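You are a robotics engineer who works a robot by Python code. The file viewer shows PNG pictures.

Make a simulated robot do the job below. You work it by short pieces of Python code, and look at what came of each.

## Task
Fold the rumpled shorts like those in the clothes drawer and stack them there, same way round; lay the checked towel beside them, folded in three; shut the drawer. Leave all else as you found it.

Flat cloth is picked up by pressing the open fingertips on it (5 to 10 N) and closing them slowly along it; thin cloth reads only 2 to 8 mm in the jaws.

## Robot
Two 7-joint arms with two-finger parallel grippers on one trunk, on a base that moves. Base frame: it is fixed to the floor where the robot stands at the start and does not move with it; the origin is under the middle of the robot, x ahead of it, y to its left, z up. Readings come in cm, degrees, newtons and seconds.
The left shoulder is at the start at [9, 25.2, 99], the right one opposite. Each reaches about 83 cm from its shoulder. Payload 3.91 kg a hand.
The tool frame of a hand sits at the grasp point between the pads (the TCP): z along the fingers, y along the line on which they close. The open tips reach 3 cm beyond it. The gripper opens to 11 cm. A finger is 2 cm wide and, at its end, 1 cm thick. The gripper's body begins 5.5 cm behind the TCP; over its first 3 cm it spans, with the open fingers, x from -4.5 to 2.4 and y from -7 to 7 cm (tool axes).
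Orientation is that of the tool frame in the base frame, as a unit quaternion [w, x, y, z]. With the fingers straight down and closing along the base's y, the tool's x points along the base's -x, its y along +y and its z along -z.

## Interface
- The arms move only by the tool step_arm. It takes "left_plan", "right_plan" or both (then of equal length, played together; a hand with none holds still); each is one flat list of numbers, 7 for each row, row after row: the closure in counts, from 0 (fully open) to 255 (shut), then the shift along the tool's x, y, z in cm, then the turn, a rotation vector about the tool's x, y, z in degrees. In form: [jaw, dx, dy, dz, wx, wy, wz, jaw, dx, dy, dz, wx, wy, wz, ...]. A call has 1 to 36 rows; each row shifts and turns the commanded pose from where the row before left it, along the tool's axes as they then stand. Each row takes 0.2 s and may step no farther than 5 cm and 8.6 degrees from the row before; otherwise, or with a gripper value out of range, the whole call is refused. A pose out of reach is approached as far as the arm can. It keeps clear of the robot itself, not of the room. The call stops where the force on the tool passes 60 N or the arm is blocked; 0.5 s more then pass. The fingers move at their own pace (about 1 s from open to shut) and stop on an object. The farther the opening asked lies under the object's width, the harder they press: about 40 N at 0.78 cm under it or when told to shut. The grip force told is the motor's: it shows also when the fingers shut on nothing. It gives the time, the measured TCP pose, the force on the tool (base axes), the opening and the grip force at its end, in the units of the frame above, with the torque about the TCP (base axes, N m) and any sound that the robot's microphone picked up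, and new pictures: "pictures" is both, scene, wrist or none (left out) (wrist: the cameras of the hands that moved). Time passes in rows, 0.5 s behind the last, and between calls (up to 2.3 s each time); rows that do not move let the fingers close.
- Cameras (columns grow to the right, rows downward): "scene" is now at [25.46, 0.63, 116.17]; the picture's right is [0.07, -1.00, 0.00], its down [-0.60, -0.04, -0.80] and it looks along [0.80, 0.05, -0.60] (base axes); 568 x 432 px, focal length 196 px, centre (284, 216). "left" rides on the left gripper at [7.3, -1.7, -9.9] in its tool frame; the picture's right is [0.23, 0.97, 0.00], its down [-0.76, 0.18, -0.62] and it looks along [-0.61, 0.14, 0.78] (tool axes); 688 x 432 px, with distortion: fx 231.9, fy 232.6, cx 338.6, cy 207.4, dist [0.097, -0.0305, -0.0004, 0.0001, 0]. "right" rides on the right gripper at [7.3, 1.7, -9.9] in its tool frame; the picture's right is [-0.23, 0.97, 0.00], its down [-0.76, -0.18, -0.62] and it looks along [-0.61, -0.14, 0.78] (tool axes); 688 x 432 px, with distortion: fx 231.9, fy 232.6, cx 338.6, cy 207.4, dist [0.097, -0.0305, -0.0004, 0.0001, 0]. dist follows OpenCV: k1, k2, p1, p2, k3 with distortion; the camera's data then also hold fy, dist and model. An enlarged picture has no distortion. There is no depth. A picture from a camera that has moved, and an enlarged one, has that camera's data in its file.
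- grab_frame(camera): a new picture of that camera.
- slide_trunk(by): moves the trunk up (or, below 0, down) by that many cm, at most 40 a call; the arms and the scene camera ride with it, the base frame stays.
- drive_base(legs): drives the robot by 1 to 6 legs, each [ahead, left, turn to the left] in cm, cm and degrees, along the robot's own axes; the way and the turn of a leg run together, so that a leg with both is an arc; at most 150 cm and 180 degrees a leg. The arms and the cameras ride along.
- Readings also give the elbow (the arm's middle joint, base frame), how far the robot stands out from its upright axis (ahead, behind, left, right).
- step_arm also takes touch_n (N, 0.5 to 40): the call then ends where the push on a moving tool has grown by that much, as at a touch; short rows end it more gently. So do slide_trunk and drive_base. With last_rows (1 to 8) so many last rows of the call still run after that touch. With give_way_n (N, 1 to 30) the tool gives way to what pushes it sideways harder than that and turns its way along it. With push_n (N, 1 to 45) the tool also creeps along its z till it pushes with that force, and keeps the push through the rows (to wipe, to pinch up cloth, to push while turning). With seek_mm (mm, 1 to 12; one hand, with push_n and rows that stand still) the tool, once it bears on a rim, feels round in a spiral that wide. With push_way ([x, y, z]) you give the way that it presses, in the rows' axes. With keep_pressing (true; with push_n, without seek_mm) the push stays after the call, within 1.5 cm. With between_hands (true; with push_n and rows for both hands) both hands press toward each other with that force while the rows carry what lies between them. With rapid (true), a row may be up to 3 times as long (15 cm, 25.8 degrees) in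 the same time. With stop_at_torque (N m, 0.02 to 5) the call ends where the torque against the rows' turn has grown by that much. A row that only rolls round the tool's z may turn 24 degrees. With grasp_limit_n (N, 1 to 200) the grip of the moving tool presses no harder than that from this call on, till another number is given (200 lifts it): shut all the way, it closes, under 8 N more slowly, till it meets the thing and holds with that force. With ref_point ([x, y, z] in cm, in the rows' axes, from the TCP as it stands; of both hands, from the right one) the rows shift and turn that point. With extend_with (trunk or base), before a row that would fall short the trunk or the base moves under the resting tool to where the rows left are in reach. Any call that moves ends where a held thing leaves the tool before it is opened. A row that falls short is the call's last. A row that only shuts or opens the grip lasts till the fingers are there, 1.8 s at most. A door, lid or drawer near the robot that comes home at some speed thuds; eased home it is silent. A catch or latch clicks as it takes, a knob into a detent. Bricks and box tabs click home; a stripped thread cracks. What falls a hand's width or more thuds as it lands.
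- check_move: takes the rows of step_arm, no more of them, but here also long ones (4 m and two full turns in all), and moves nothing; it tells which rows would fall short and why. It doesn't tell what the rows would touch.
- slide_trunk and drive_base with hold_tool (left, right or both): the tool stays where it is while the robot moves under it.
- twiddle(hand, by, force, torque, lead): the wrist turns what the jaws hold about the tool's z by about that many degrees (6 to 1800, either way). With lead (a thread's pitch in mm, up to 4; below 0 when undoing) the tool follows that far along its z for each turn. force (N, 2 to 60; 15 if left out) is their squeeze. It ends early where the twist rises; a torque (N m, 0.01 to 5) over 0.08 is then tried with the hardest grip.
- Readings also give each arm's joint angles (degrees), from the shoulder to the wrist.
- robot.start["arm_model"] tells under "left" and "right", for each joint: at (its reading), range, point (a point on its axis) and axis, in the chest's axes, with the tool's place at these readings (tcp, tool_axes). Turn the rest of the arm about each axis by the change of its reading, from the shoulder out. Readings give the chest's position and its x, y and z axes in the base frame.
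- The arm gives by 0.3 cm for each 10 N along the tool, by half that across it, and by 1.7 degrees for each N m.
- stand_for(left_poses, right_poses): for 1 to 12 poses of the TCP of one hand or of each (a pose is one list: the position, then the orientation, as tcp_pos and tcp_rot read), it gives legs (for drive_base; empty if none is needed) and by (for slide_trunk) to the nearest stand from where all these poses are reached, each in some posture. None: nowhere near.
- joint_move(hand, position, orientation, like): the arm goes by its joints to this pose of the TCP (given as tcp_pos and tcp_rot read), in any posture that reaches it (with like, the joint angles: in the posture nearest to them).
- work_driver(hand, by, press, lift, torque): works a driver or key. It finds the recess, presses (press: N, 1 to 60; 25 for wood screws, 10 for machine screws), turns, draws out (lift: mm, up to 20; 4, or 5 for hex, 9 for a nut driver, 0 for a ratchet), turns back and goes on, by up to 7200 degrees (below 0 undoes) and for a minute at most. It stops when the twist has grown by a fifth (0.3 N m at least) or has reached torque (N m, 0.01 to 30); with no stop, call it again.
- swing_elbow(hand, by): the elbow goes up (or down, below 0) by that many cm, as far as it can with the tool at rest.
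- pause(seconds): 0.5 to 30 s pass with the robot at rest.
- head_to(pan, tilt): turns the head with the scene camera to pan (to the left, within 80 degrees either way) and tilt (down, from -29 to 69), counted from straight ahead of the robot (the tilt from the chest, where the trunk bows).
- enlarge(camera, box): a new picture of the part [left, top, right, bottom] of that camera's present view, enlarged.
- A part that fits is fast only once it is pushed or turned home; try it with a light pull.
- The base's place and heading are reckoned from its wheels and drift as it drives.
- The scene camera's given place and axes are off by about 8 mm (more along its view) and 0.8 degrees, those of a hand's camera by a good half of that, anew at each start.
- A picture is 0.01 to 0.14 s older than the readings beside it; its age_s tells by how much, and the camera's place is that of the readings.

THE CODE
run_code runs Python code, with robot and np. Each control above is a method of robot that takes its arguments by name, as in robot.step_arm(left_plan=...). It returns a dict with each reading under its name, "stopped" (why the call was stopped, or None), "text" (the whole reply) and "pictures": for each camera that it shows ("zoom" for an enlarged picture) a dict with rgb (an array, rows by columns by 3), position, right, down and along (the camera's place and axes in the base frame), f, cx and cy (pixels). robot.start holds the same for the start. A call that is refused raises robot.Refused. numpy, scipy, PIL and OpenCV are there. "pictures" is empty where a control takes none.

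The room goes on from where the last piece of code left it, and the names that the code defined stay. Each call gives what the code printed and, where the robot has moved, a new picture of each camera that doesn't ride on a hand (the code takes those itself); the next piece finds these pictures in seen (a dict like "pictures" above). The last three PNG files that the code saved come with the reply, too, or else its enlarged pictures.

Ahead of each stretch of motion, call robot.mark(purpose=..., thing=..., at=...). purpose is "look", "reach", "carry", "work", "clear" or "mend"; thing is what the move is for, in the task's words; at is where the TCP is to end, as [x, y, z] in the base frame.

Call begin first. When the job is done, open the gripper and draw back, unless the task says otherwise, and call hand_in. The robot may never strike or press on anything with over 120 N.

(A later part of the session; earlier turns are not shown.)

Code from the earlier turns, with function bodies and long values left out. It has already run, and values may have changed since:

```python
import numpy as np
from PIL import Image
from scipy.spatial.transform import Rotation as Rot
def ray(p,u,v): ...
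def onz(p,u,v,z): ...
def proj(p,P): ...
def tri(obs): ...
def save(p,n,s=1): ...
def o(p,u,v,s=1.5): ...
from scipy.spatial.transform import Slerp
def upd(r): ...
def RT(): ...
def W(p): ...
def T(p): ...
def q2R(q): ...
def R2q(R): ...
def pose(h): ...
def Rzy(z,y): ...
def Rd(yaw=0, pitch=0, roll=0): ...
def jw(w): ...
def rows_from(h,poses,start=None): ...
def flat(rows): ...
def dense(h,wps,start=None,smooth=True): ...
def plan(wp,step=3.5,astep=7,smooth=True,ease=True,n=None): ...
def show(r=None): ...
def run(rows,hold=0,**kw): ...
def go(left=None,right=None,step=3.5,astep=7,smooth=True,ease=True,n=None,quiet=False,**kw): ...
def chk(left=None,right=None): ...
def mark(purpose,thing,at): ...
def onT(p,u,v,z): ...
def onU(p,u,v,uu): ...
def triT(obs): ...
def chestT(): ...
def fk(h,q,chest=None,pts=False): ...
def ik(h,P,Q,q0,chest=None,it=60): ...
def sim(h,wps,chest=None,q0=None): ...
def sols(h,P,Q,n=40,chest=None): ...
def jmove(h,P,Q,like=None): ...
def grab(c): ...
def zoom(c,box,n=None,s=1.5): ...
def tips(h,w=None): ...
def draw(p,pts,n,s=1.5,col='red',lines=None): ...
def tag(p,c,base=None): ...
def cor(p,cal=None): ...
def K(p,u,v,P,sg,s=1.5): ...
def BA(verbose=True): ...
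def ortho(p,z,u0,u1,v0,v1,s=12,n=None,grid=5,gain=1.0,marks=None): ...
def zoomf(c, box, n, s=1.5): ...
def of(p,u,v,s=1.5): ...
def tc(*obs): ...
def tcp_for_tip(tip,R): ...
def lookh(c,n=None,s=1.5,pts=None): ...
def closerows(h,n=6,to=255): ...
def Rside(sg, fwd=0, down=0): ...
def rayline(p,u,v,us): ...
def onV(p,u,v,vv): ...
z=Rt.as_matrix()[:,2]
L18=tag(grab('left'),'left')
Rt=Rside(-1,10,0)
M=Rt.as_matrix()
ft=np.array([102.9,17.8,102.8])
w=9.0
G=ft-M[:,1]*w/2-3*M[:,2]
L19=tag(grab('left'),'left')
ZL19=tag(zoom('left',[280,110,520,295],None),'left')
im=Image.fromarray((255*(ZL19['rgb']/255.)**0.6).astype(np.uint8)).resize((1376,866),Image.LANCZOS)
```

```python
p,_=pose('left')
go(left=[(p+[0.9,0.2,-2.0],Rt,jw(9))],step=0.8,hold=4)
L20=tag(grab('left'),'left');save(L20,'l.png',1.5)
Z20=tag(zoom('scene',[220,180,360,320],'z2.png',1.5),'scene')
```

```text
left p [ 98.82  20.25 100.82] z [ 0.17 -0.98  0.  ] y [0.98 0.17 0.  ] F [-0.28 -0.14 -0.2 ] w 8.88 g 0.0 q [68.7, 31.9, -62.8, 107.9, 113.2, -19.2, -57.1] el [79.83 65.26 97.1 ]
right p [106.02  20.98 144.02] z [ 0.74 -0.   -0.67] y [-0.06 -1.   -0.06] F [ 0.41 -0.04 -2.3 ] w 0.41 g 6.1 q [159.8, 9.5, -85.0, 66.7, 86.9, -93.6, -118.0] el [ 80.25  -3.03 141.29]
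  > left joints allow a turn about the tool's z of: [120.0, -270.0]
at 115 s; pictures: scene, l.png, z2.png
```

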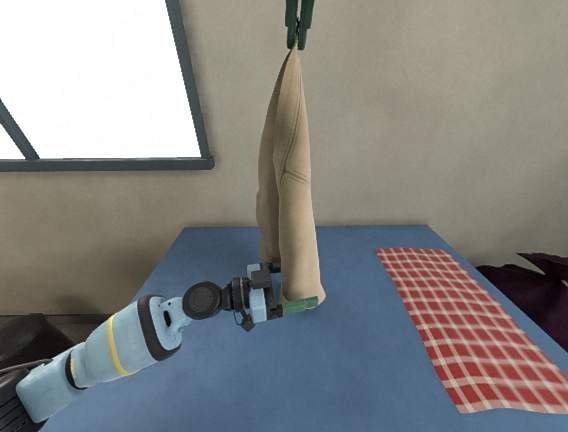

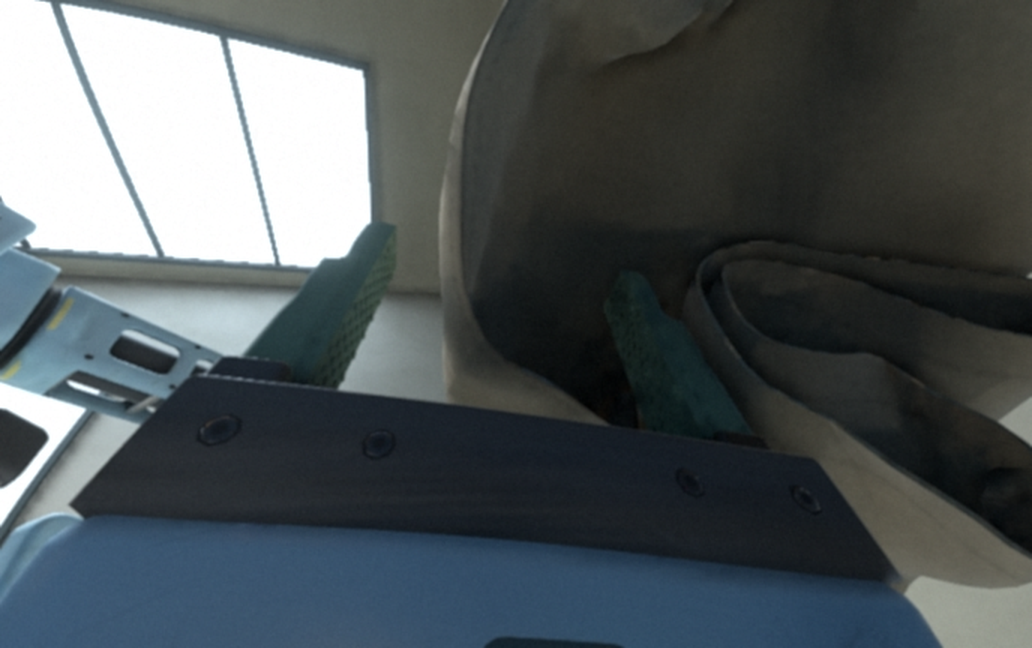

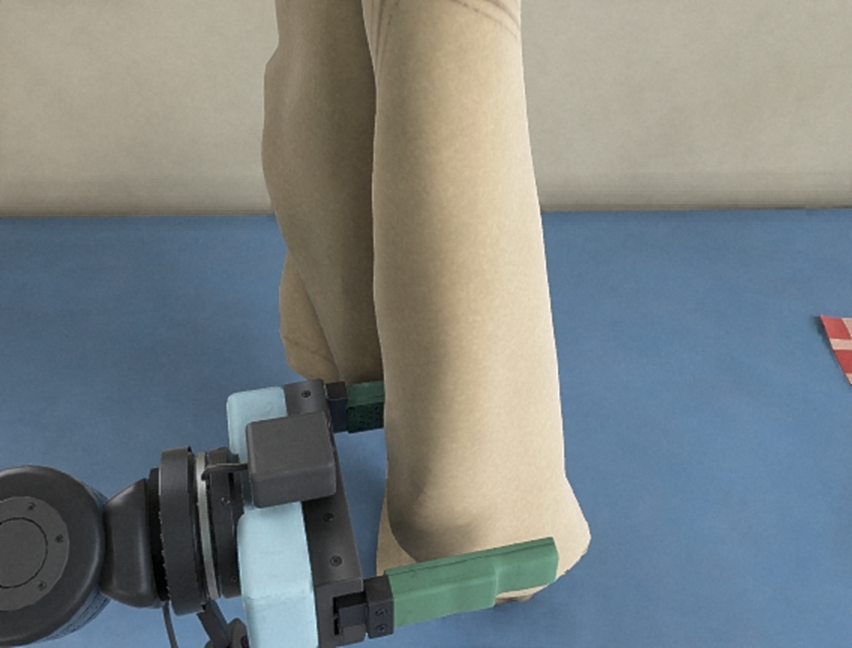

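```python
p,_=pose('left')
Rt2=Rside(-1,-5,0)
mark('work','shorts other waist corner',[98.2,21.8,102.6])
go(left=[([98.6,21.2,102.2],Rside(-1,2,0),jw(5)),([98.2,21.8,102.6],Rt2,255)],n=7,ease=False,hold=2)
L21=tag(grab('left'),'left');save(L21,'l.png',1.5)
Z21=tag(zoom('scene',[220,180,360,320],'z2.png',1.5),'scene')
```

```text
left p [ 98.15  21.72 102.59] z [-0.09 -1.   -0.  ] y [ 1.   -0.09 -0.  ] F [ 0.26 -0.37 -0.3 ] w 0.44 g 5.8 q [67.8, 28.8, -53.6, 100.9, 125.9, -42.7, -67.9] el [80.24 63.82 96.6 ]
right p [106.02  20.98 144.02] z [ 0.74  0.   -0.67] y [-0.06 -1.   -0.07] F [ 0.54 -0.22 -2.4 ] w 0.41 g 5.9 q [159.8, 9.5, -85.0, 66.7, 86.9, -93.6, -118.0] el [ 80.25  -3.03 141.29]
  > left joints allow a turn about the tool's z of: [110.0, -260.0]
at 117 s; pictures: scene, l.png, z2.png
```

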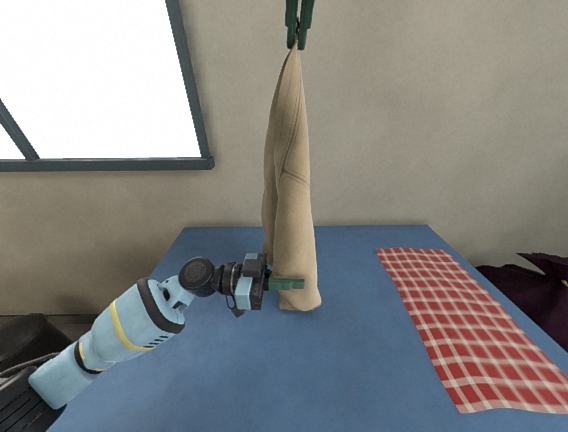

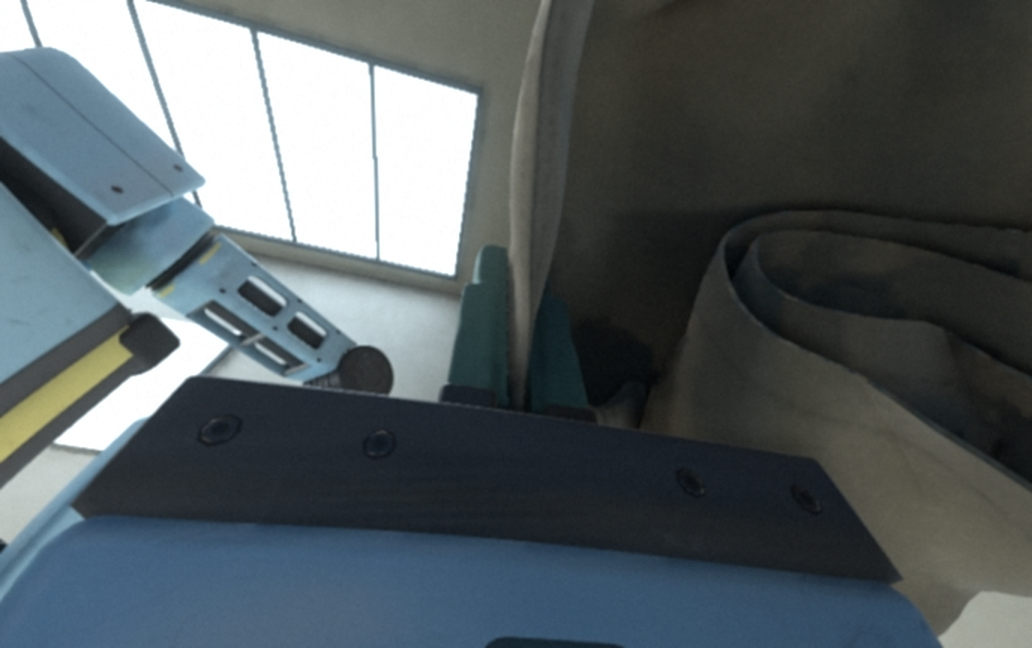

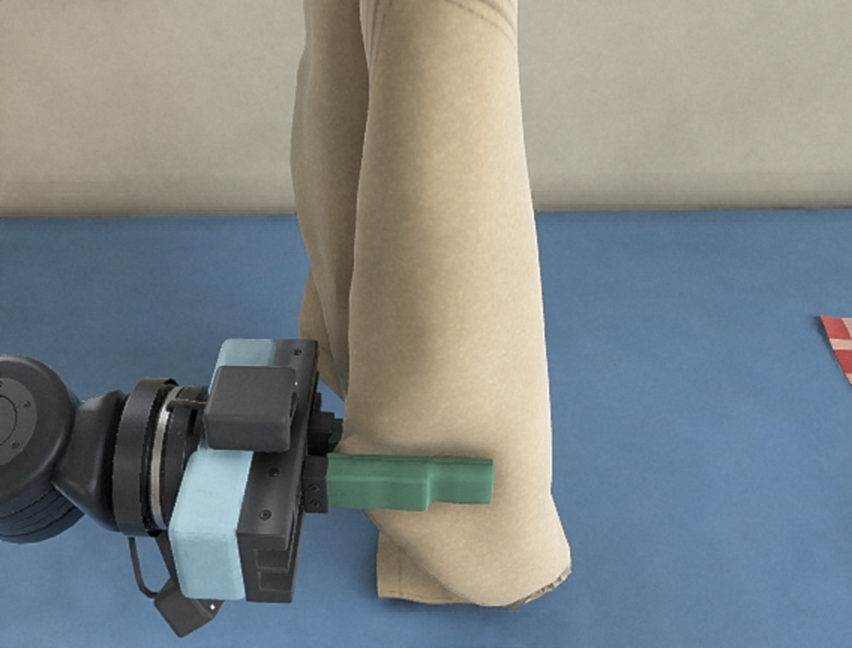

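```python
def tip(h):
    p,R=pose(h);return p+3*R.as_matrix()[:,2]
def wp_tip(t,R,j=None): return (tcp_for_tip(t,R),R,j)
tl0,tr0=tip('left'),tip('right');print(tl0,tr0,np.linalg.norm(tl0-tr0))
Rl0,Rr0=pose('left')[1],pose('right')[1]
Rl1,Rr1=Rd(-90,50,-12),Rd(90,50,20)
tl1,tr1=np.array([110,45.5,124.5]),np.array([110,10,135.])
SLl=Slerp([0,1],Rot.concatenate([Rl0,Rl1]));SLr=Slerp([0,1],Rot.concatenate([Rr0,Rr1]))
d0=(tl0-tr0)/np.linalg.norm(tl0-tr0);d1=(tl1-tr1)/np.linalg.norm(tl1-tr1)
wl=[];wr=[]
for s_ in(0.2,0.4,0.6,0.8,1):
    tr_=tr0+(tr1-tr0)*s_;d=d0*(1-s_)+d1*s_;d/=np.linalg.norm(d)
    L=np.linalg.norm(tl1-tr1) if s_>0.3 else 38
    wl.append(wp_tip(tr_+d*L,SLl(s_),255));wr.append(wp_tip(tr_,SLr(s_),255))
print(np.linalg.norm(tl1-tr1))
rows=plan({'left':wl,'right':wr},step=2.5,astep=5)
t=robot.check_move(left_plan=flat(rows['left']),right_plan=flat(rows['right']))['text'];print(len(rows['left']),t)
if 'short' not in t:
    mark('work','shorts',wl[-1][0]);r=run(rows,hold=3);show(r)
    Z22=tag(zoom('scene',[130,50,400,330],'z1.png',2),'scene')
```

```text
[ 97.89  18.73 102.58] [108.25  20.98 142.  ] 40.82129508034922
37.02026472082554
21 every row is in reach
left p [107.71  46.19 126.29] z [ 0.75 -0.21 -0.62] y [0.64 0.01 0.77] F [-0.37 -0.26 -1.3 ] w 0.41 g 4.3 q [123.8, 49.9, -64.2, 110.4, 71.9, -82.8, -35.5] el [ 80.69  73.6  122.6 ]
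right p [107.9    8.99 136.78] z [ 0.72  0.34 -0.6 ] y [-0.64 -0.01 -0.77] F [ 0.63  0.5  -1.5 ] w 0.41 g 6.0 q [143.4, 39.9, -75.3, 93.4, 88.0, -76.7, -40.5] el [ 80.75 -19.65 131.41]
  > left joints allow a turn about the tool's z of: [140.0, -220.0]
  > right joints allow a turn about the tool's z of: [210.0, -130.0]
at 124 s; pictures: scene, z1.png
```

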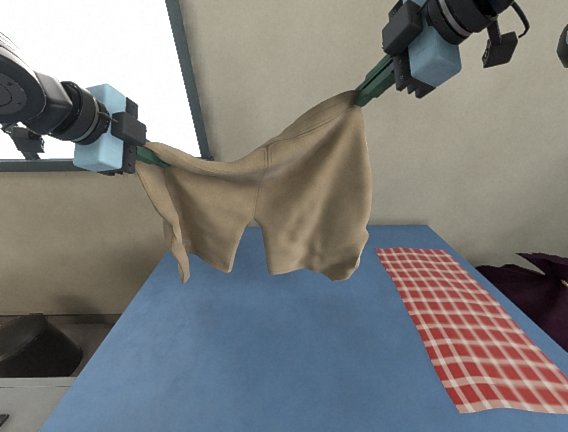

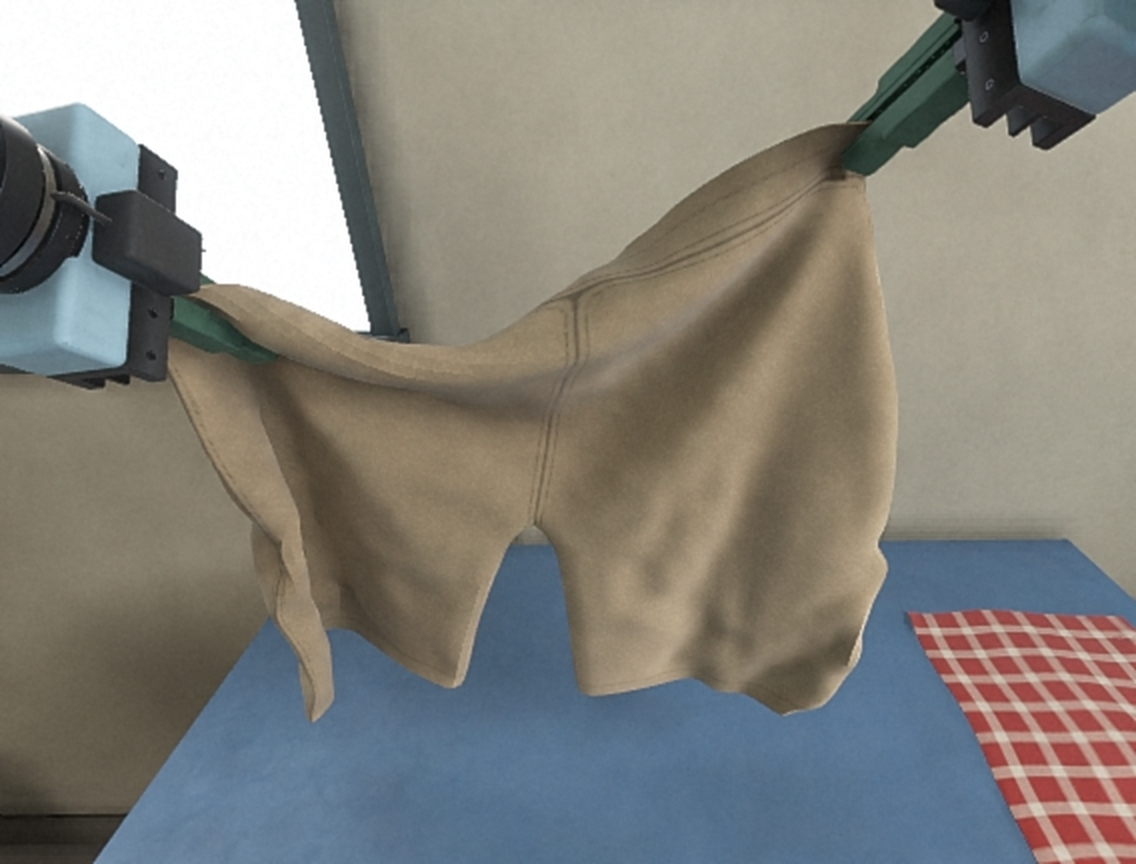

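```python
mark('work','shorts',[107.7,50,125])
r=go(left=[wp_tip([110,49,123.2],Rd(-90,45,-12),255)],right=[wp_tip([110,8.5,135],Rd(90,45,20),255)],step=0.5,ease=False,touch_n=2.5)
print(tip('left'),tip('right'),np.linalg.norm(tip('left')-tip('right')))
Z23=tag(zoom('scene',[130,50,400,330],'z1.png',2),'scene')
L23=tag(grab('left'),'left');save(L23,'l.png',1.5)
R23=tag(grab('right'),'right');save(R23,'r.png',1.5)
```

```text
STOPPED: stopped in row 8 (left hand): the force on the tool changed by as much as was asked; the commanded pose now lies on the row's line, as far along as the tool got
left p [107.94  49.04 125.37] z [ 0.7  -0.21 -0.68] y [ 0.7  -0.01  0.72] F [-0.72 -1.93 -0.6 ] w 0.41 g 4.3 q [122.9, 52.3, -63.4, 107.5, 76.5, -84.1, -40.9] el [ 79.73  74.66 122.1 ]
right p [107.98   7.73 137.08] z [ 0.67  0.34 -0.66] y [-0.7   0.   -0.71] F [ 0.82  1.94 -1.9 ] w 0.41 g 6.4 q [143.8, 39.3, -74.6, 89.1, 91.8, -80.6, -43.0] el [ 80.81 -19.33 131.7 ]
  > left joints allow a turn about the tool's z of: [130.0, -220.0]
  > right joints allow a turn about the tool's z of: [210.0, -120.0]
  > stopped in row 8 (left hand): the force on the tool changed by as much as was asked; the commanded pose now lies on the row's line, as far along as the tool got
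[110.04  48.41 123.32] [109.99   8.75 135.1 ] 41.37574206095484
at 128 s; pictures: scene, z1.png, l.png, r.png
```

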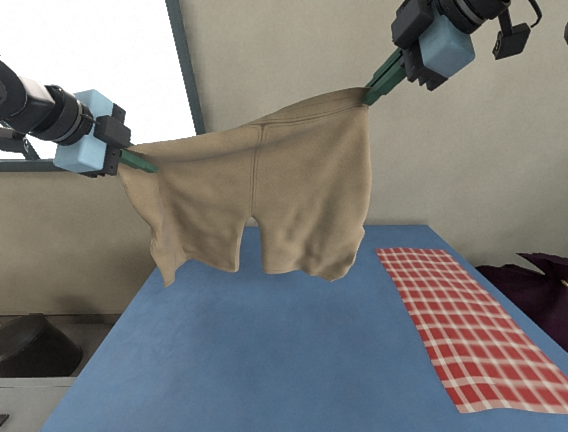

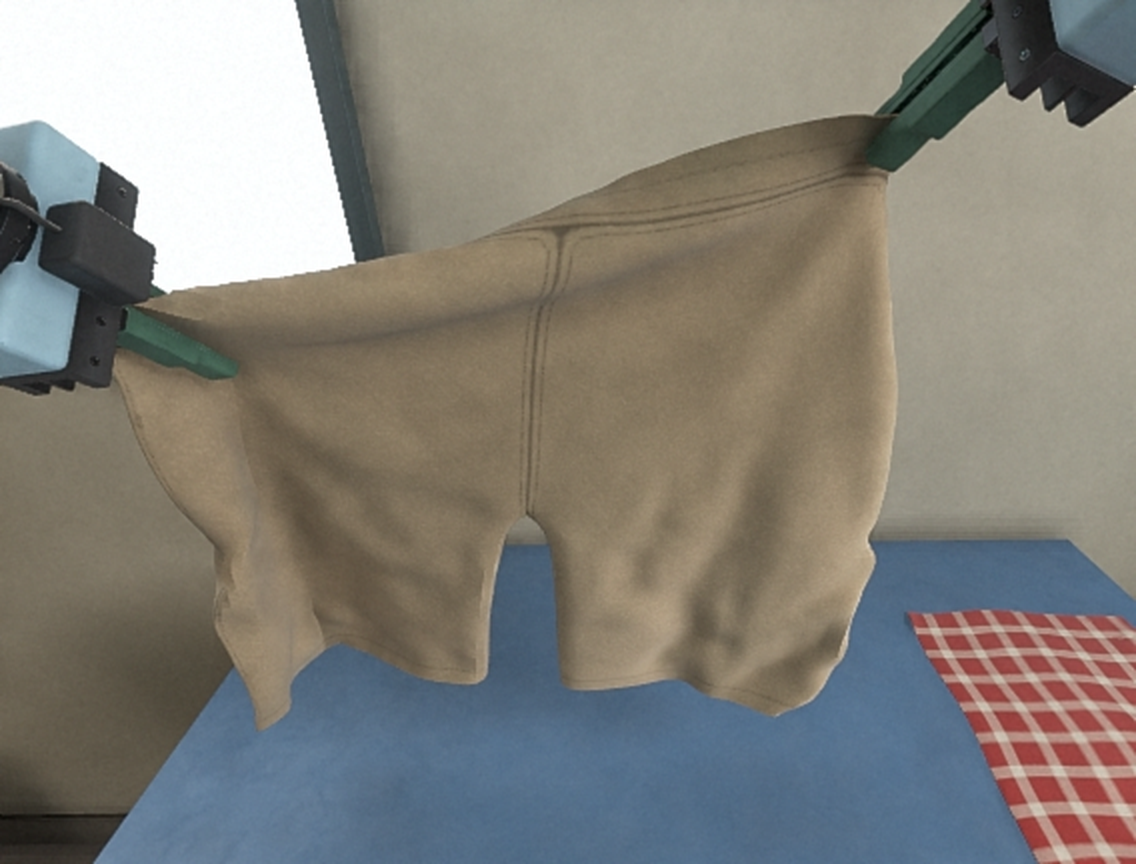

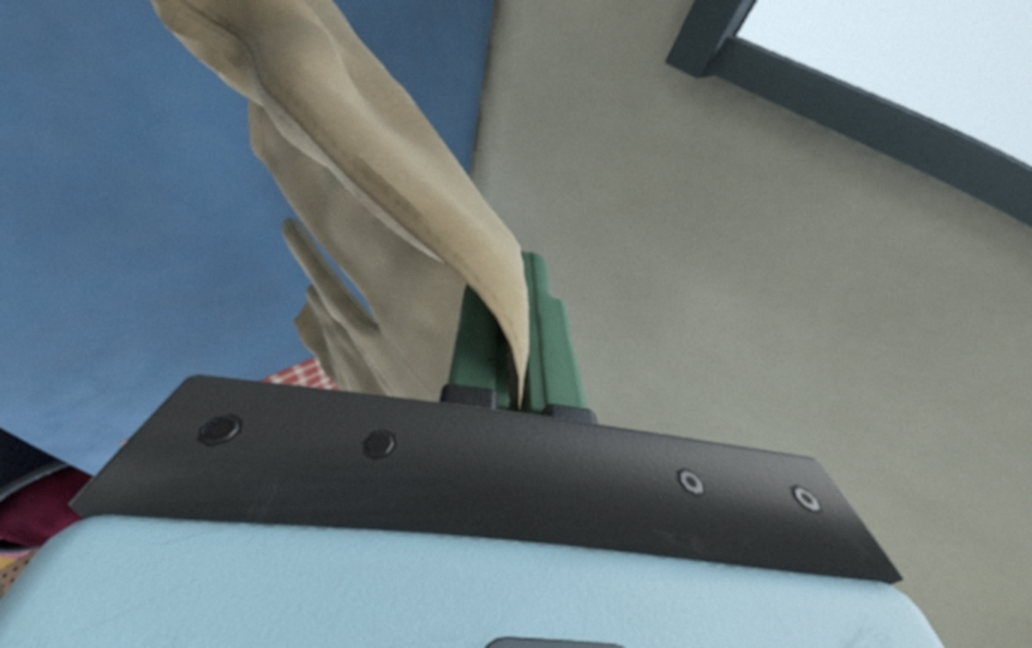

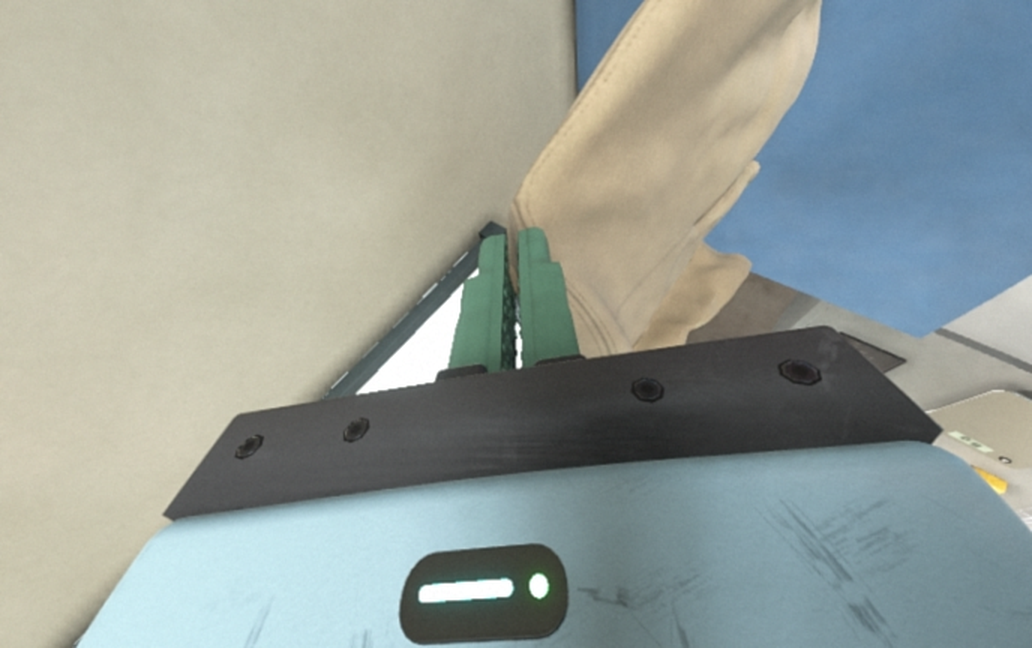

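```python
c23=cor(Z23)
for nm,(u,v) in dict(bandseam=(560,230),crotch=(527,515),hemLin=(487,682),hemRin=(563,688),hemRout=(780,715),hemLout=(260,730),hipR=(897,400),sideR=(875,560),tipR=(880,170)).items():
    print(nm,onU(c23,u/2,v/2,110.5))
for uu,pp in((120,60),(124,70),(127,75),(129,80)):
    print(uu,pp);chk(left=[wp_tip([uu,48.4,118],Rd(-90,pp-10,-12))],right=[wp_tip([uu,8.75,130],Rd(90,pp,20))])
print('end')
for uu in(84,):
    chk(left=[wp_tip([104,48.4,90],Rd(-90,45,-12)),wp_tip([uu+11,48.4,83.5],Rd(-90,55,-12))],right=[wp_tip([100,8.75,100],Rd(90,45,20)),wp_tip([uu,8.75,83.5],Rd(90,45,20))])
```

```text
bandseam [110.5   26.56 130.7 ]
crotch [110.5   30.32 110.6 ]
hemLin [110.5   35.73  91.98]
hemRin [110.5   28.68  90.96]
hemRout [110.5    7.36  86.42]
hemLout [110.5   58.81  85.72]
hipR [110.5    3.76 119.76]
sideR [110.5    2.15 105.72]
tipR [110.5    8.16 133.76]
120 60
every row is in reach
124 70
every row is in reach
127 75
every row is in reach
129 80
every row is in reach
end
right hand would fall short: row 2 (row 2: joint 4 at its end (1 is at the shoulder); short by 18.5 cm and 0.0 degrees; the last pose is in reach with the trunk moved by 5.0 cm; with extend_with the robot looks for a place from which the rows are in reach)
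at 129 s; pictures: scene
```

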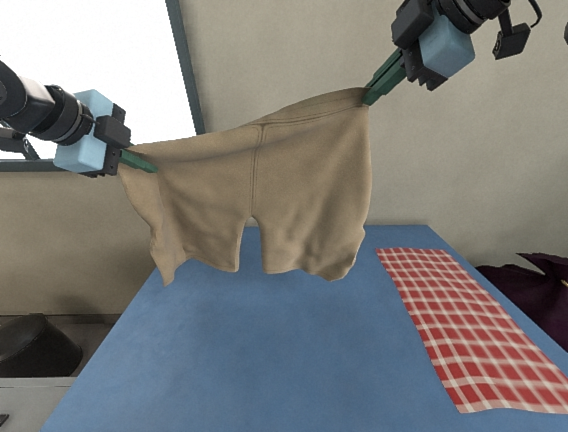

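```python
def P7(w): return [float(x) for x in W(w[0])]+R2q(RT()*w[1])
def sf(left=None,right=None):
    a={}
    if left:a['left_poses']=[P7(w) for w in left]
    if right:a['right_poses']=[P7(w) for w in right]
    t=robot.stand_for(**a)['text'].replace('\n',' ');return t
for uu,pp in((124,30),(127,30),(127,40),(130,40),(130,30)):
    print('far',uu,pp,sf(left=[wp_tip([uu,55,82],Rd(0,pp,0))]),'| end',sf(left=[wp_tip([uu,3,84],Rd(0,pp+10,-40))]))
for uu in(80,83,86):
    for pp in (0,-15):
        print('near',uu,pp,sf(right=[wp_tip([uu,45,82],Rd(0,pp,0))]),'| lay',sf(right=[wp_tip([uu,8.7,84],Rd(90,pp+30,20))]))
```

```text
far 124 30 legs: [[7.5, 0.0, 0.0]] by: 0.0 | end legs: [[15.0, 0.0, 0.0]] by: -10.0
far 127 30 legs: [[7.5, 0.0, 0.0]] by: -10.0 | end legs: [[15.0, -15.0, 0.0]] by: 0.0
far 127 40 legs: [[7.5, 0.0, 0.0]] by: 0.0 | end legs: [[15.0, -15.0, 0.0]] by: 0.0
far 130 40 legs: [[7.5, 0.0, 0.0]] by: -10.0 | end legs: [[15.0, -7.5, 0.0]] by: -10.0
far 130 30 legs: [[15.0, 0.0, 0.0]] by: 0.0 | end legs: [[22.5, -7.5, 0.0]] by: 0.0
near 80 0 legs: [[0.0, 7.5, 0.0]] by: 0.0 | lay legs: [[-7.5, -7.5, 0.0]] by: 0.0
near 80 -15 legs: [[0.0, 7.5, 0.0]] by: 0.0 | lay legs: [[-7.5, 0.0, 0.0]] by: 0.0
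near 83 0 legs: [[0.0, 7.5, 0.0]] by: 0.0 | lay legs: [[-7.5, 0.0, 0.0]] by: 0.0
near 83 -15 legs: [[0.0, 7.5, 0.0]] by: 0.0 | lay legs: [[0.0, -7.5, 0.0]] by: 0.0
near 86 0 legs: [[0.0, 7.5, 0.0]] by: 0.0 | lay legs: [[-7.5, 0.0, 0.0]] by: 0.0
near 86 -15 legs: [[7.5, 7.5, 0.0]] by: 0.0 | lay legs: [] by: 0.0
at 129 s; pictures: scene
```

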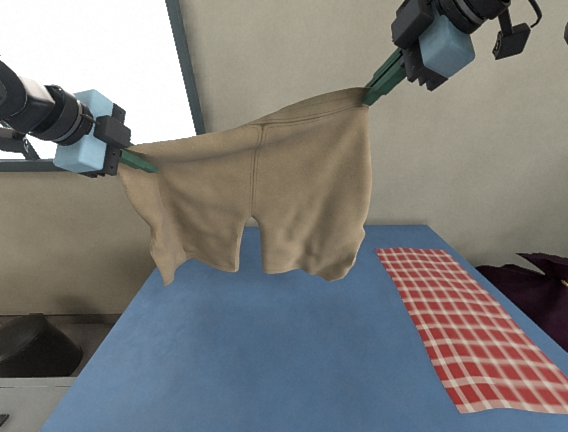

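```python
def laypath(u_end,pe,le,vr=9.5):
    # right tip, left tip; left tip is 13.5 cm farther down the cloth and 38.6 cm to the left
    zt=82.2; Lr=46.5; u_h=u_end+Lr
    wr=[];wl=[]
    def pt(L,s):  # L: cloth length from hem to grip; s: length lying on the table
        hang=L-s; lead=min(7,0.35*s)*min(1,hang/14)
        return u_h+1.0-s-lead, zt+np.sqrt(max(hang**2-lead**2,0))-0.12*min(s,8)
    for s,pr,lr,pl in[(-3,74,20,55),(3,70,20,50),(12,58,20,42),(22,45,18,40),(31,33,12,45),(39,22,le+3,48),(45,pe,le,50)]:
        if s<0: (ur,zr),(ul,zl)=(u_h+0.5,zt+Lr+3),(u_h+0.5,zt+Lr-13.5+3)
        else:
            ur,zr=pt(Lr,s); ul,zl=pt(Lr-13.5,min(s,Lr-13.5-2))
        wr.append(wp_tip([ur,vr,zr],Rd(90,pr,lr),255));wl.append(wp_tip([ul,vr+38.6,zl],Rd(-90,pl,-12),255))
    return wl,wr
for ue,pe,le in((83,15,5),(83,5,0),(85,15,5),(86,15,10)):
    wl,wr=laypath(ue,pe,le)
    print(ue,pe,le);chk(left=wl,right=wr)
for a_,b_ in zip(wl,wr):
    ta,tb=[w[0]+3*w[1].as_matrix()[:,2] for w in(a_,b_)];print(ta,tb,np.linalg.norm(ta-tb).round(1))
```

```text
83 15 5
right hand would fall short: row 5, 6, 7 (row 5: joint 4 at its end (1 is at the shoulder); short by 3.9 cm and 4.0 degrees; another posture of the arm reaches the last pose; with extend_with the robot looks for a place from which the rows are in reach)
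83 5 0
right hand would fall short: row 5, 6 (row 5: joint 4 at its end (1 is at the shoulder); short by 3.9 cm and 4.0 degrees; another posture of the arm reaches the last pose; with extend_with the robot looks for a place from which the rows are in reach)
85 15 5
every row is in reach
86 15 10
every row is in reach
[133.   48.1 118.2] [133.    9.5 131.7] 40.9
[129.45  48.1  111.82] [129.45   9.5  125.33] 40.9
[117.3   48.1  101.82] [117.3    9.5  115.48] 40.9
[106.    48.1   90.77] [104.5    9.5  104.72] 41.1
[101.5   48.1   82.97] [95.5   9.5  95.07] 40.9
[101.5   48.1   82.97] [90.75  9.5  87.74] 40.4
[101.5   48.1   82.97] [87.75  9.5  82.54] 41.0
at 129 s; pictures: scene
```

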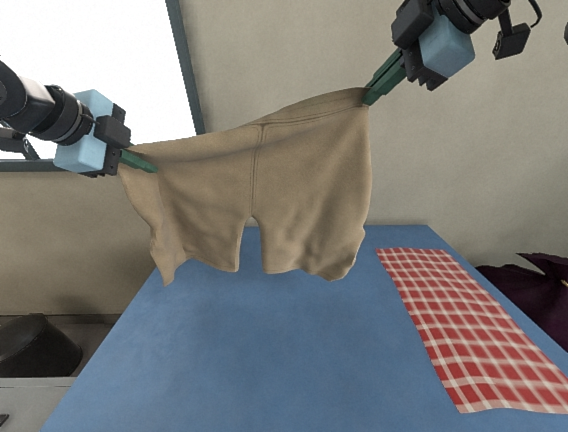

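```python
vr=9.3;vl=vr+38.5
def pair(ur,zr,pr,lr,ul,zl,pl): return wp_tip([ul,vl,zl],Rd(-90,pl,-12),255),wp_tip([ur,vr,zr],Rd(90,pr,lr),255)
st1=[pair(124,134,66,20,124,120.5,48),pair(132.5,129.5,74,20,132,116,52),pair(129.5,124.5,70,20,129,111,48),pair(118,114.5,56,20,117.7,101,42),pair(105.5,103.5,40,16,106.5,90,42)]
st2=[pair(97,94,20,8,103,84.5,48),pair(91,87.5,10,4,101.5,84,52),pair(86.5,84.5,8,2,99.5,83.6,55),pair(84,83.5,8,2,97.5,83.3,56)]
for a_,b_ in st1+st2:
    ta,tb=[w[0]+3*w[1].as_matrix()[:,2] for w in(a_,b_)];print(ta,tb,np.linalg.norm(ta-tb).round(1))
r_=chk(left=[x[0] for x in st1+st2],right=[x[1] for x in st1+st2])
if 'short' not in r_['text']:
    mark('carry','shorts',st1[-1][1][0])
    go(left=[x[0] for x in st1[:2]],right=[x[1] for x in st1[:2]],step=2.2,hold=2,quiet=True)
    Z24=tag(zoom('scene',[160,130,400,310],'z2.png',1.5),'scene')
    go(left=[x[0] for x in st1[2:]],right=[x[1] for x in st1[2:]],step=2.2)
    Z25=tag(zoom('scene',[130,190,400,400],'z1.png',2),'scene')
```

```text
[124.   47.8 120.5] [124.    9.3 134. ] 40.8
[132.   47.8 116. ] [132.5   9.3 129.5] 40.8
[129.   47.8 111. ] [129.5   9.3 124.5] 40.8
[117.7  47.8 101. ] [118.    9.3 114.5] 40.8
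[106.5  47.8  90. ] [105.5   9.3 103.5] 40.8
[103.   47.8  84.5] [97.   9.3 94. ] 40.1
[101.5  47.8  84. ] [91.   9.3 87.5] 40.1
[99.5 47.8 83.6] [86.5  9.3 84.5] 40.6
[97.5 47.8 83.3] [84.   9.3 83.5] 40.8
every row is in reach
left p [104.61  48.54  92.13] z [ 0.66 -0.2  -0.72] y [ 0.74 -0.    0.68] F [-0.6 -0.7 -0.4] w 0.41 g 4.4 q [84.5, 61.1, -77.3, 122.3, 37.1, -57.0, -22.8] el [ 74.52  77.62 108.6 ]
right p [103.59   8.45 105.79] z [ 0.62  0.28 -0.74] y [-0.77  0.   -0.64] F [ 0.61  1.31 -1.6 ] w 0.37 g 5.7 q [114.7, 52.9, -86.4, 125.6, 59.8, -65.9, -16.9] el [ 79.88 -25.24 117.79]
  > left joints allow a turn about the tool's z of: [190.0, -280.0]
  > right joints allow a turn about the tool's z of: [230.0, -180.0]
at 137 s; pictures: scene, z2.png, z1.png
```

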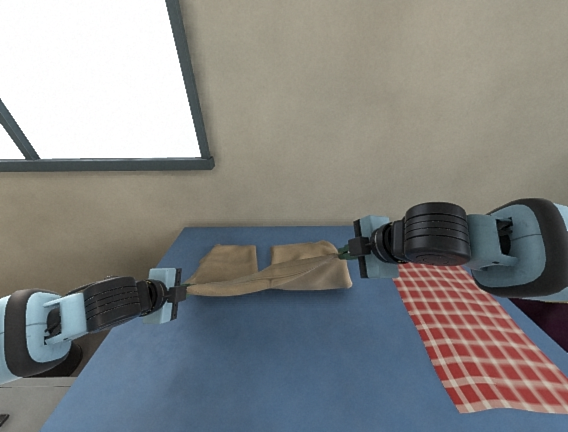

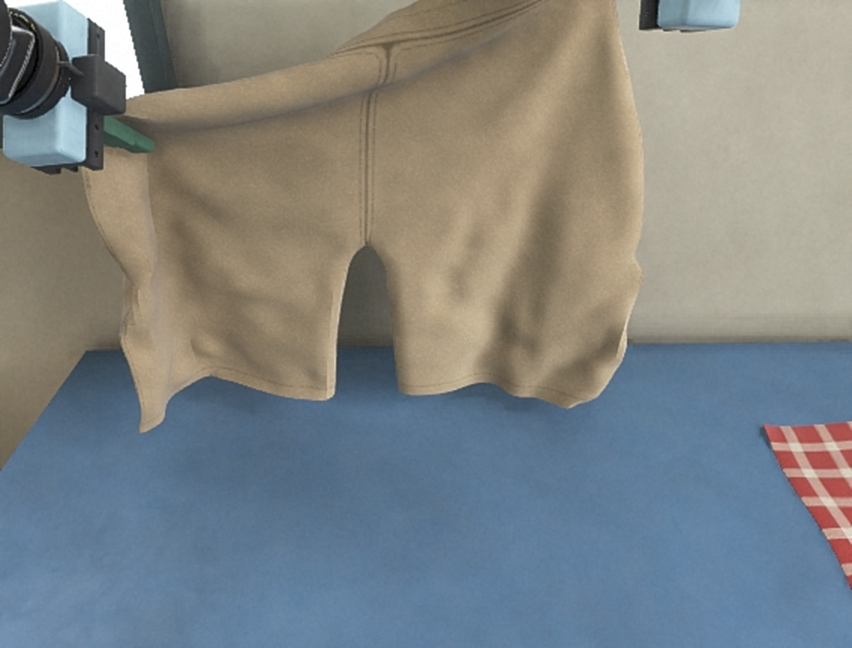

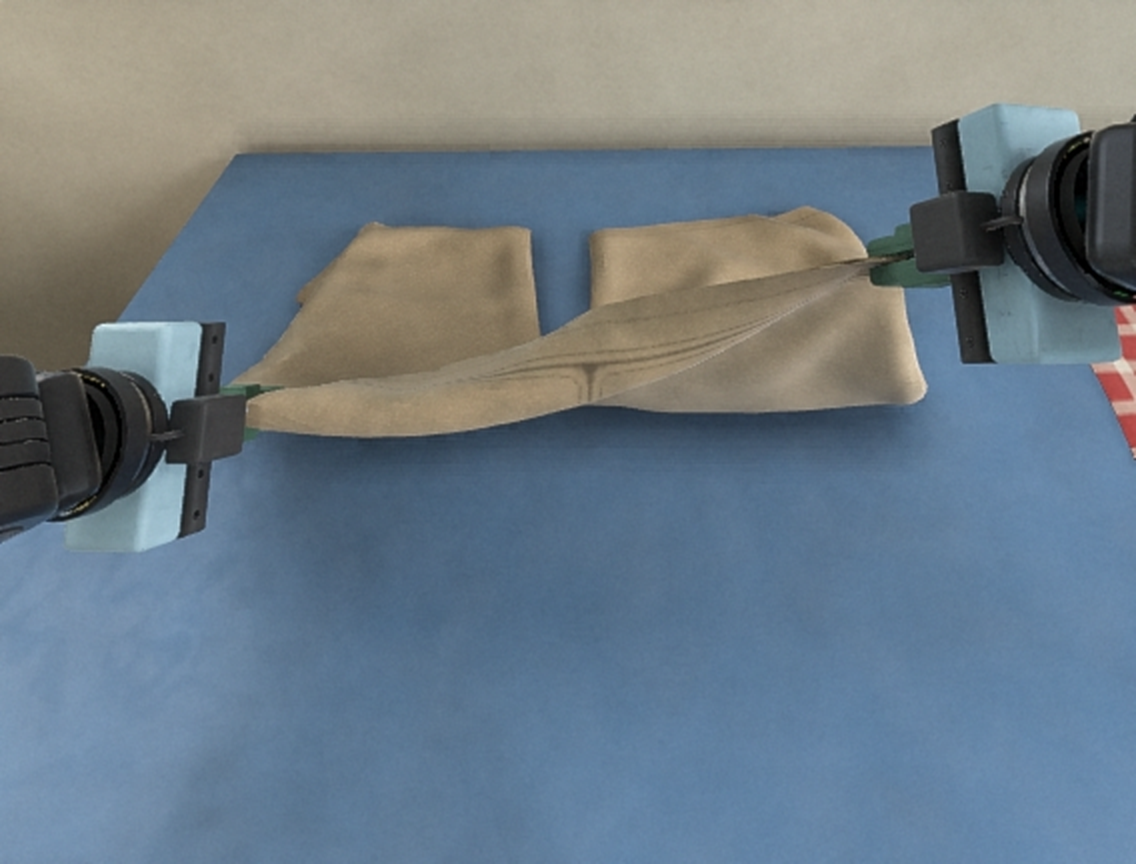

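```python
mark('carry','shorts',st2[-1][1][0])
go(left=[x[0] for x in st2],right=[x[1] for x in st2],step=2.0,astep=6)
mark('look','shorts',st2[-1][1][0])
r=upd(robot.head_to(pan=0,tilt=56));S26=tag(r['pictures']['scene'],'scene')
Z26=tag(zoom('scene',[130,110,420,310],'z1.png',2),'scene')
ortho(Z26,82.5,76,140,-12,64,13,'z2.png')
L26=tag(grab('left'),'left');save(L26,'l.png',1.5)
```

```text
left p [95.03 48.46 85.02] z [ 0.81 -0.21 -0.55] y [0.56 0.   0.83] F [-0.37 -0.26 -0.3 ] w 0.41 g 3.9 q [59.3, 66.7, -79.0, 133.6, -10.5, -54.2, 0.0] el [ 67.6   79.41 104.49]
right p [83.67  9.28 86.47] z [ 0.14  0.04 -0.99] y [-0.99  0.   -0.14] F [ 1.39  0.82 -0.4 ] w 0.41 g 6.3 q [99.3, 45.0, -103.1, 140.0, 57.2, -82.2, 8.3] el [ 82.12 -21.96 110.1 ]
  > left joints allow a turn about the tool's z of: [210.0, -270.0]
  > right joints allow a turn about the tool's z of: [190.0, -200.0]
at 142 s; pictures: scene, z1.png, z2.png, l.png
```

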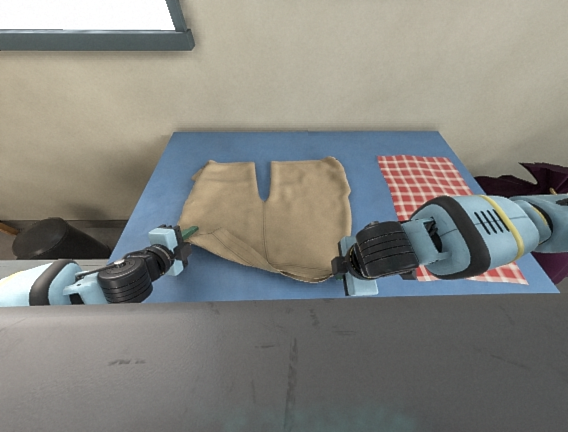

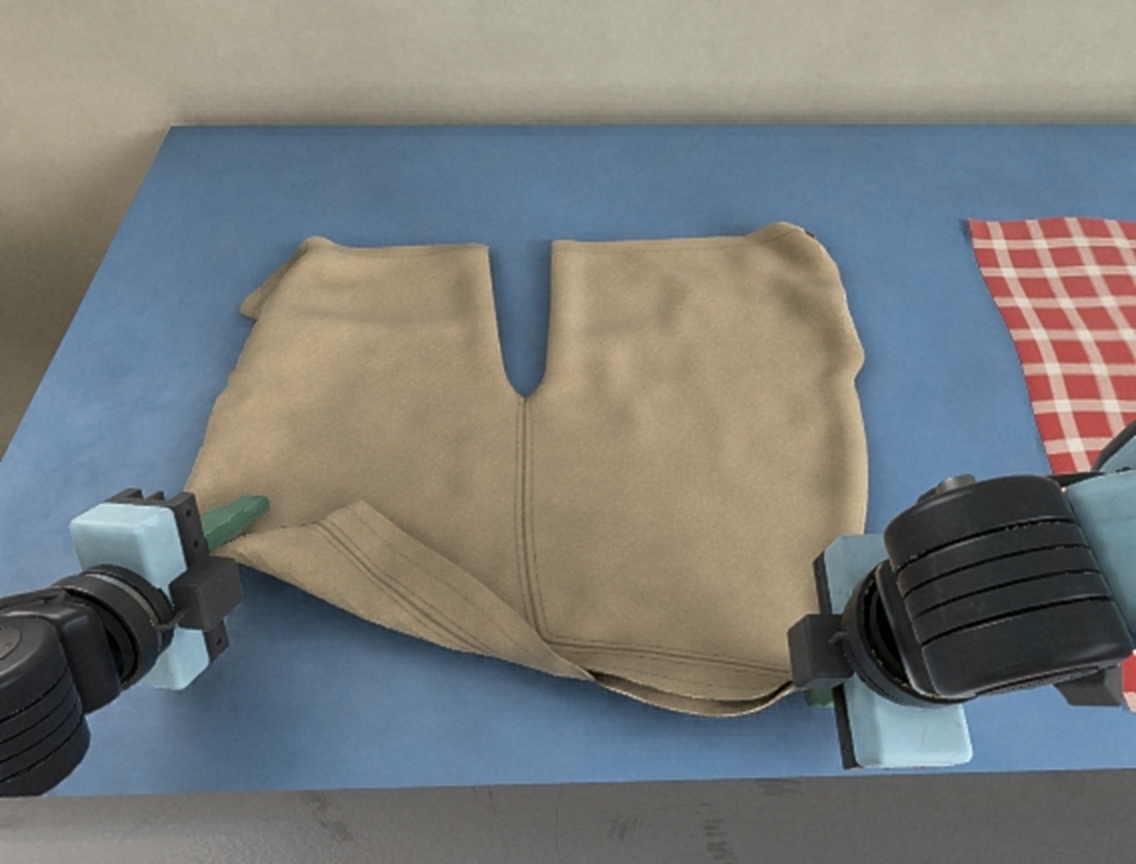

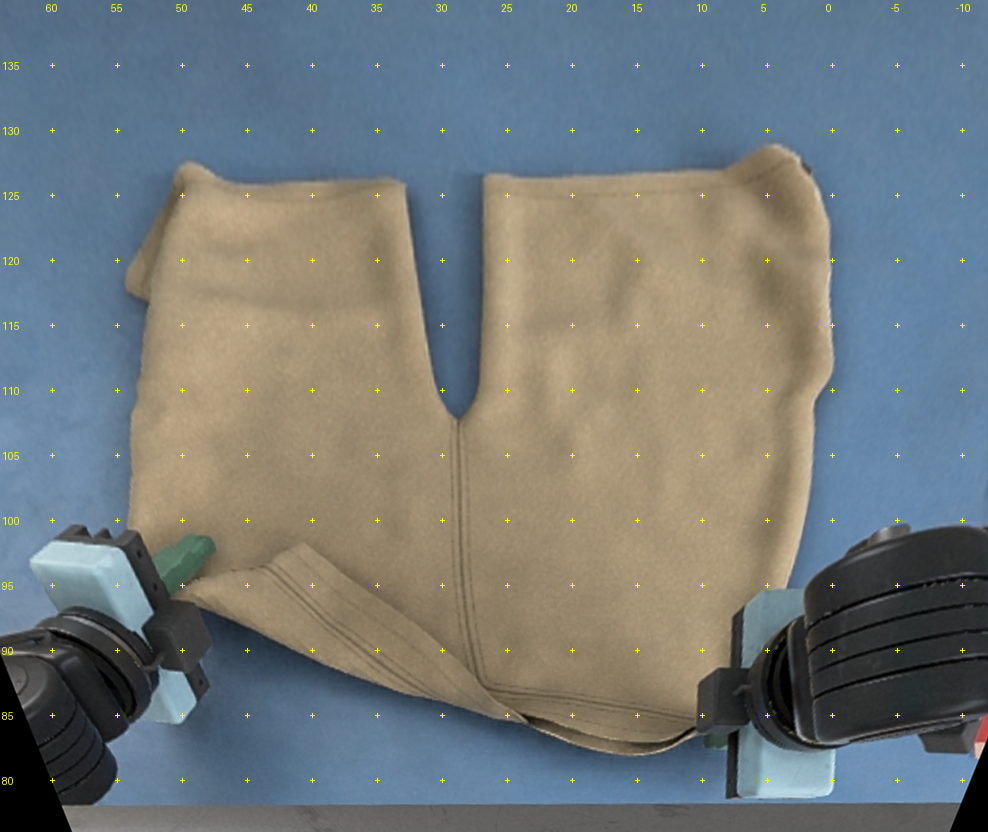

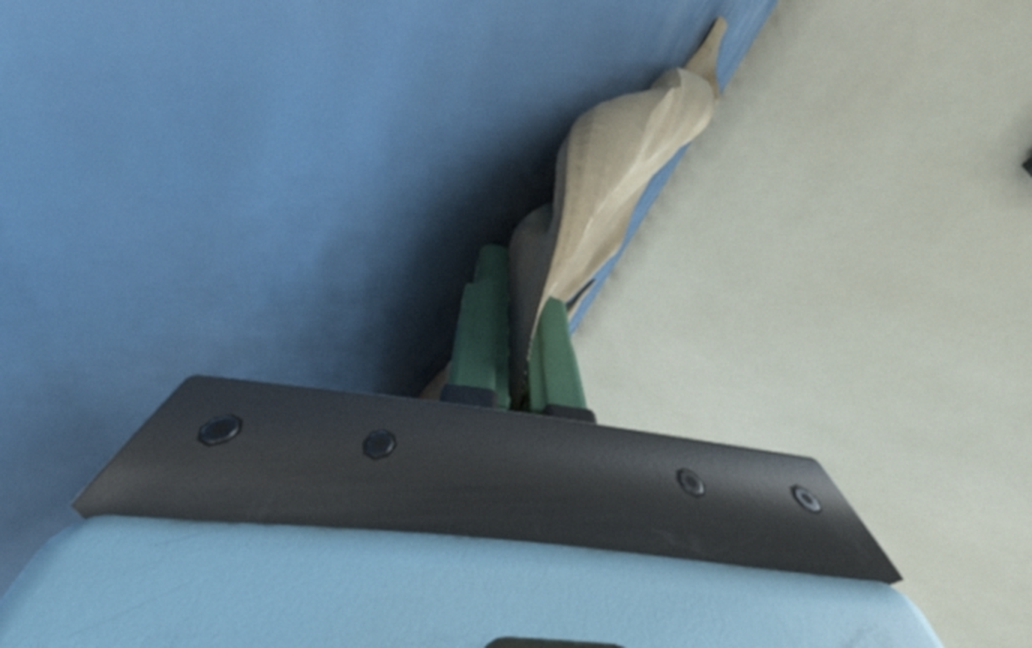

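```python
tl0,tr0=tip('left'),tip('right');Rl0,Rr0=pose('left')[1],pose('right')[1]
zl=Rl0.as_matrix()[:,2]
wl=[wp_tip(tl0+[0,-0.3,0.9],Rl0,jw(2.2)),wp_tip(tl0+[-2.5,3.5,2.2],Rl0,jw(2.4)),wp_tip(tl0+[-4,8,6],Rl0,jw(3)),wp_tip([99,59,97],Rd(-70,45,-12),jw(4))]
wr=[wp_tip(tr0+[-0.3,0.3,0],Rr0,jw(2.2)),wp_tip(tr0+[-1.8,0.8,1.5],Rd(90,3,2),jw(2.4)),wp_tip(tr0+[-1.5,2,6],Rd(90,0,2),jw(3)),wp_tip([92,10,97],Rd(90,5,15),jw(4))]
r_=chk(left=wl,right=wr)
if 'short' not in r_['text']:
    mark('clear','shorts',wr[-1][0])
    rows=plan({'left':wl[:1],'right':wr[:1]},n=2,ease=False);run(rows,hold=1)
    go(left=wl[1:],right=wr[1:],step=2.2,astep=6)
    Z27=tag(zoom('scene',[130,110,420,310],'z1.png',2),'scene')
    L27=tag(grab('left'),'left');save(L27,'l.png',1.5)
    R27=tag(grab('right'),'right');save(R27,'r.png',1.5)
```

```text
every row is in reach
left p [96.89 59.59 99.09] z [ 0.69 -0.21 -0.69] y [0.71 0.34 0.61] F [-0.48 -0.17 -0.6 ] w 3.89 g 0.2 q [67.6, 90.8, -54.8, 135.8, 52.4, -44.2, -14.2] el [ 60.53  83.29 116.79]
right p [91.93  9.14 99.82] z [ 0.08  0.26 -0.96] y [-1.    0.   -0.08] F [ 0.52 -0.12 -0.5 ] w 4.11 g 0.1 q [109.7, 51.9, -83.6, 128.5, 89.6, -78.4, -14.0] el [ 80.23 -24.89 115.91]
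  > left joints allow a turn about the tool's z of: [150.0, -180.0]
  > right joints allow a turn about the tool's z of: [180.0, -150.0]
at 146 s; pictures: scene, z1.png, l.png, r.png
```

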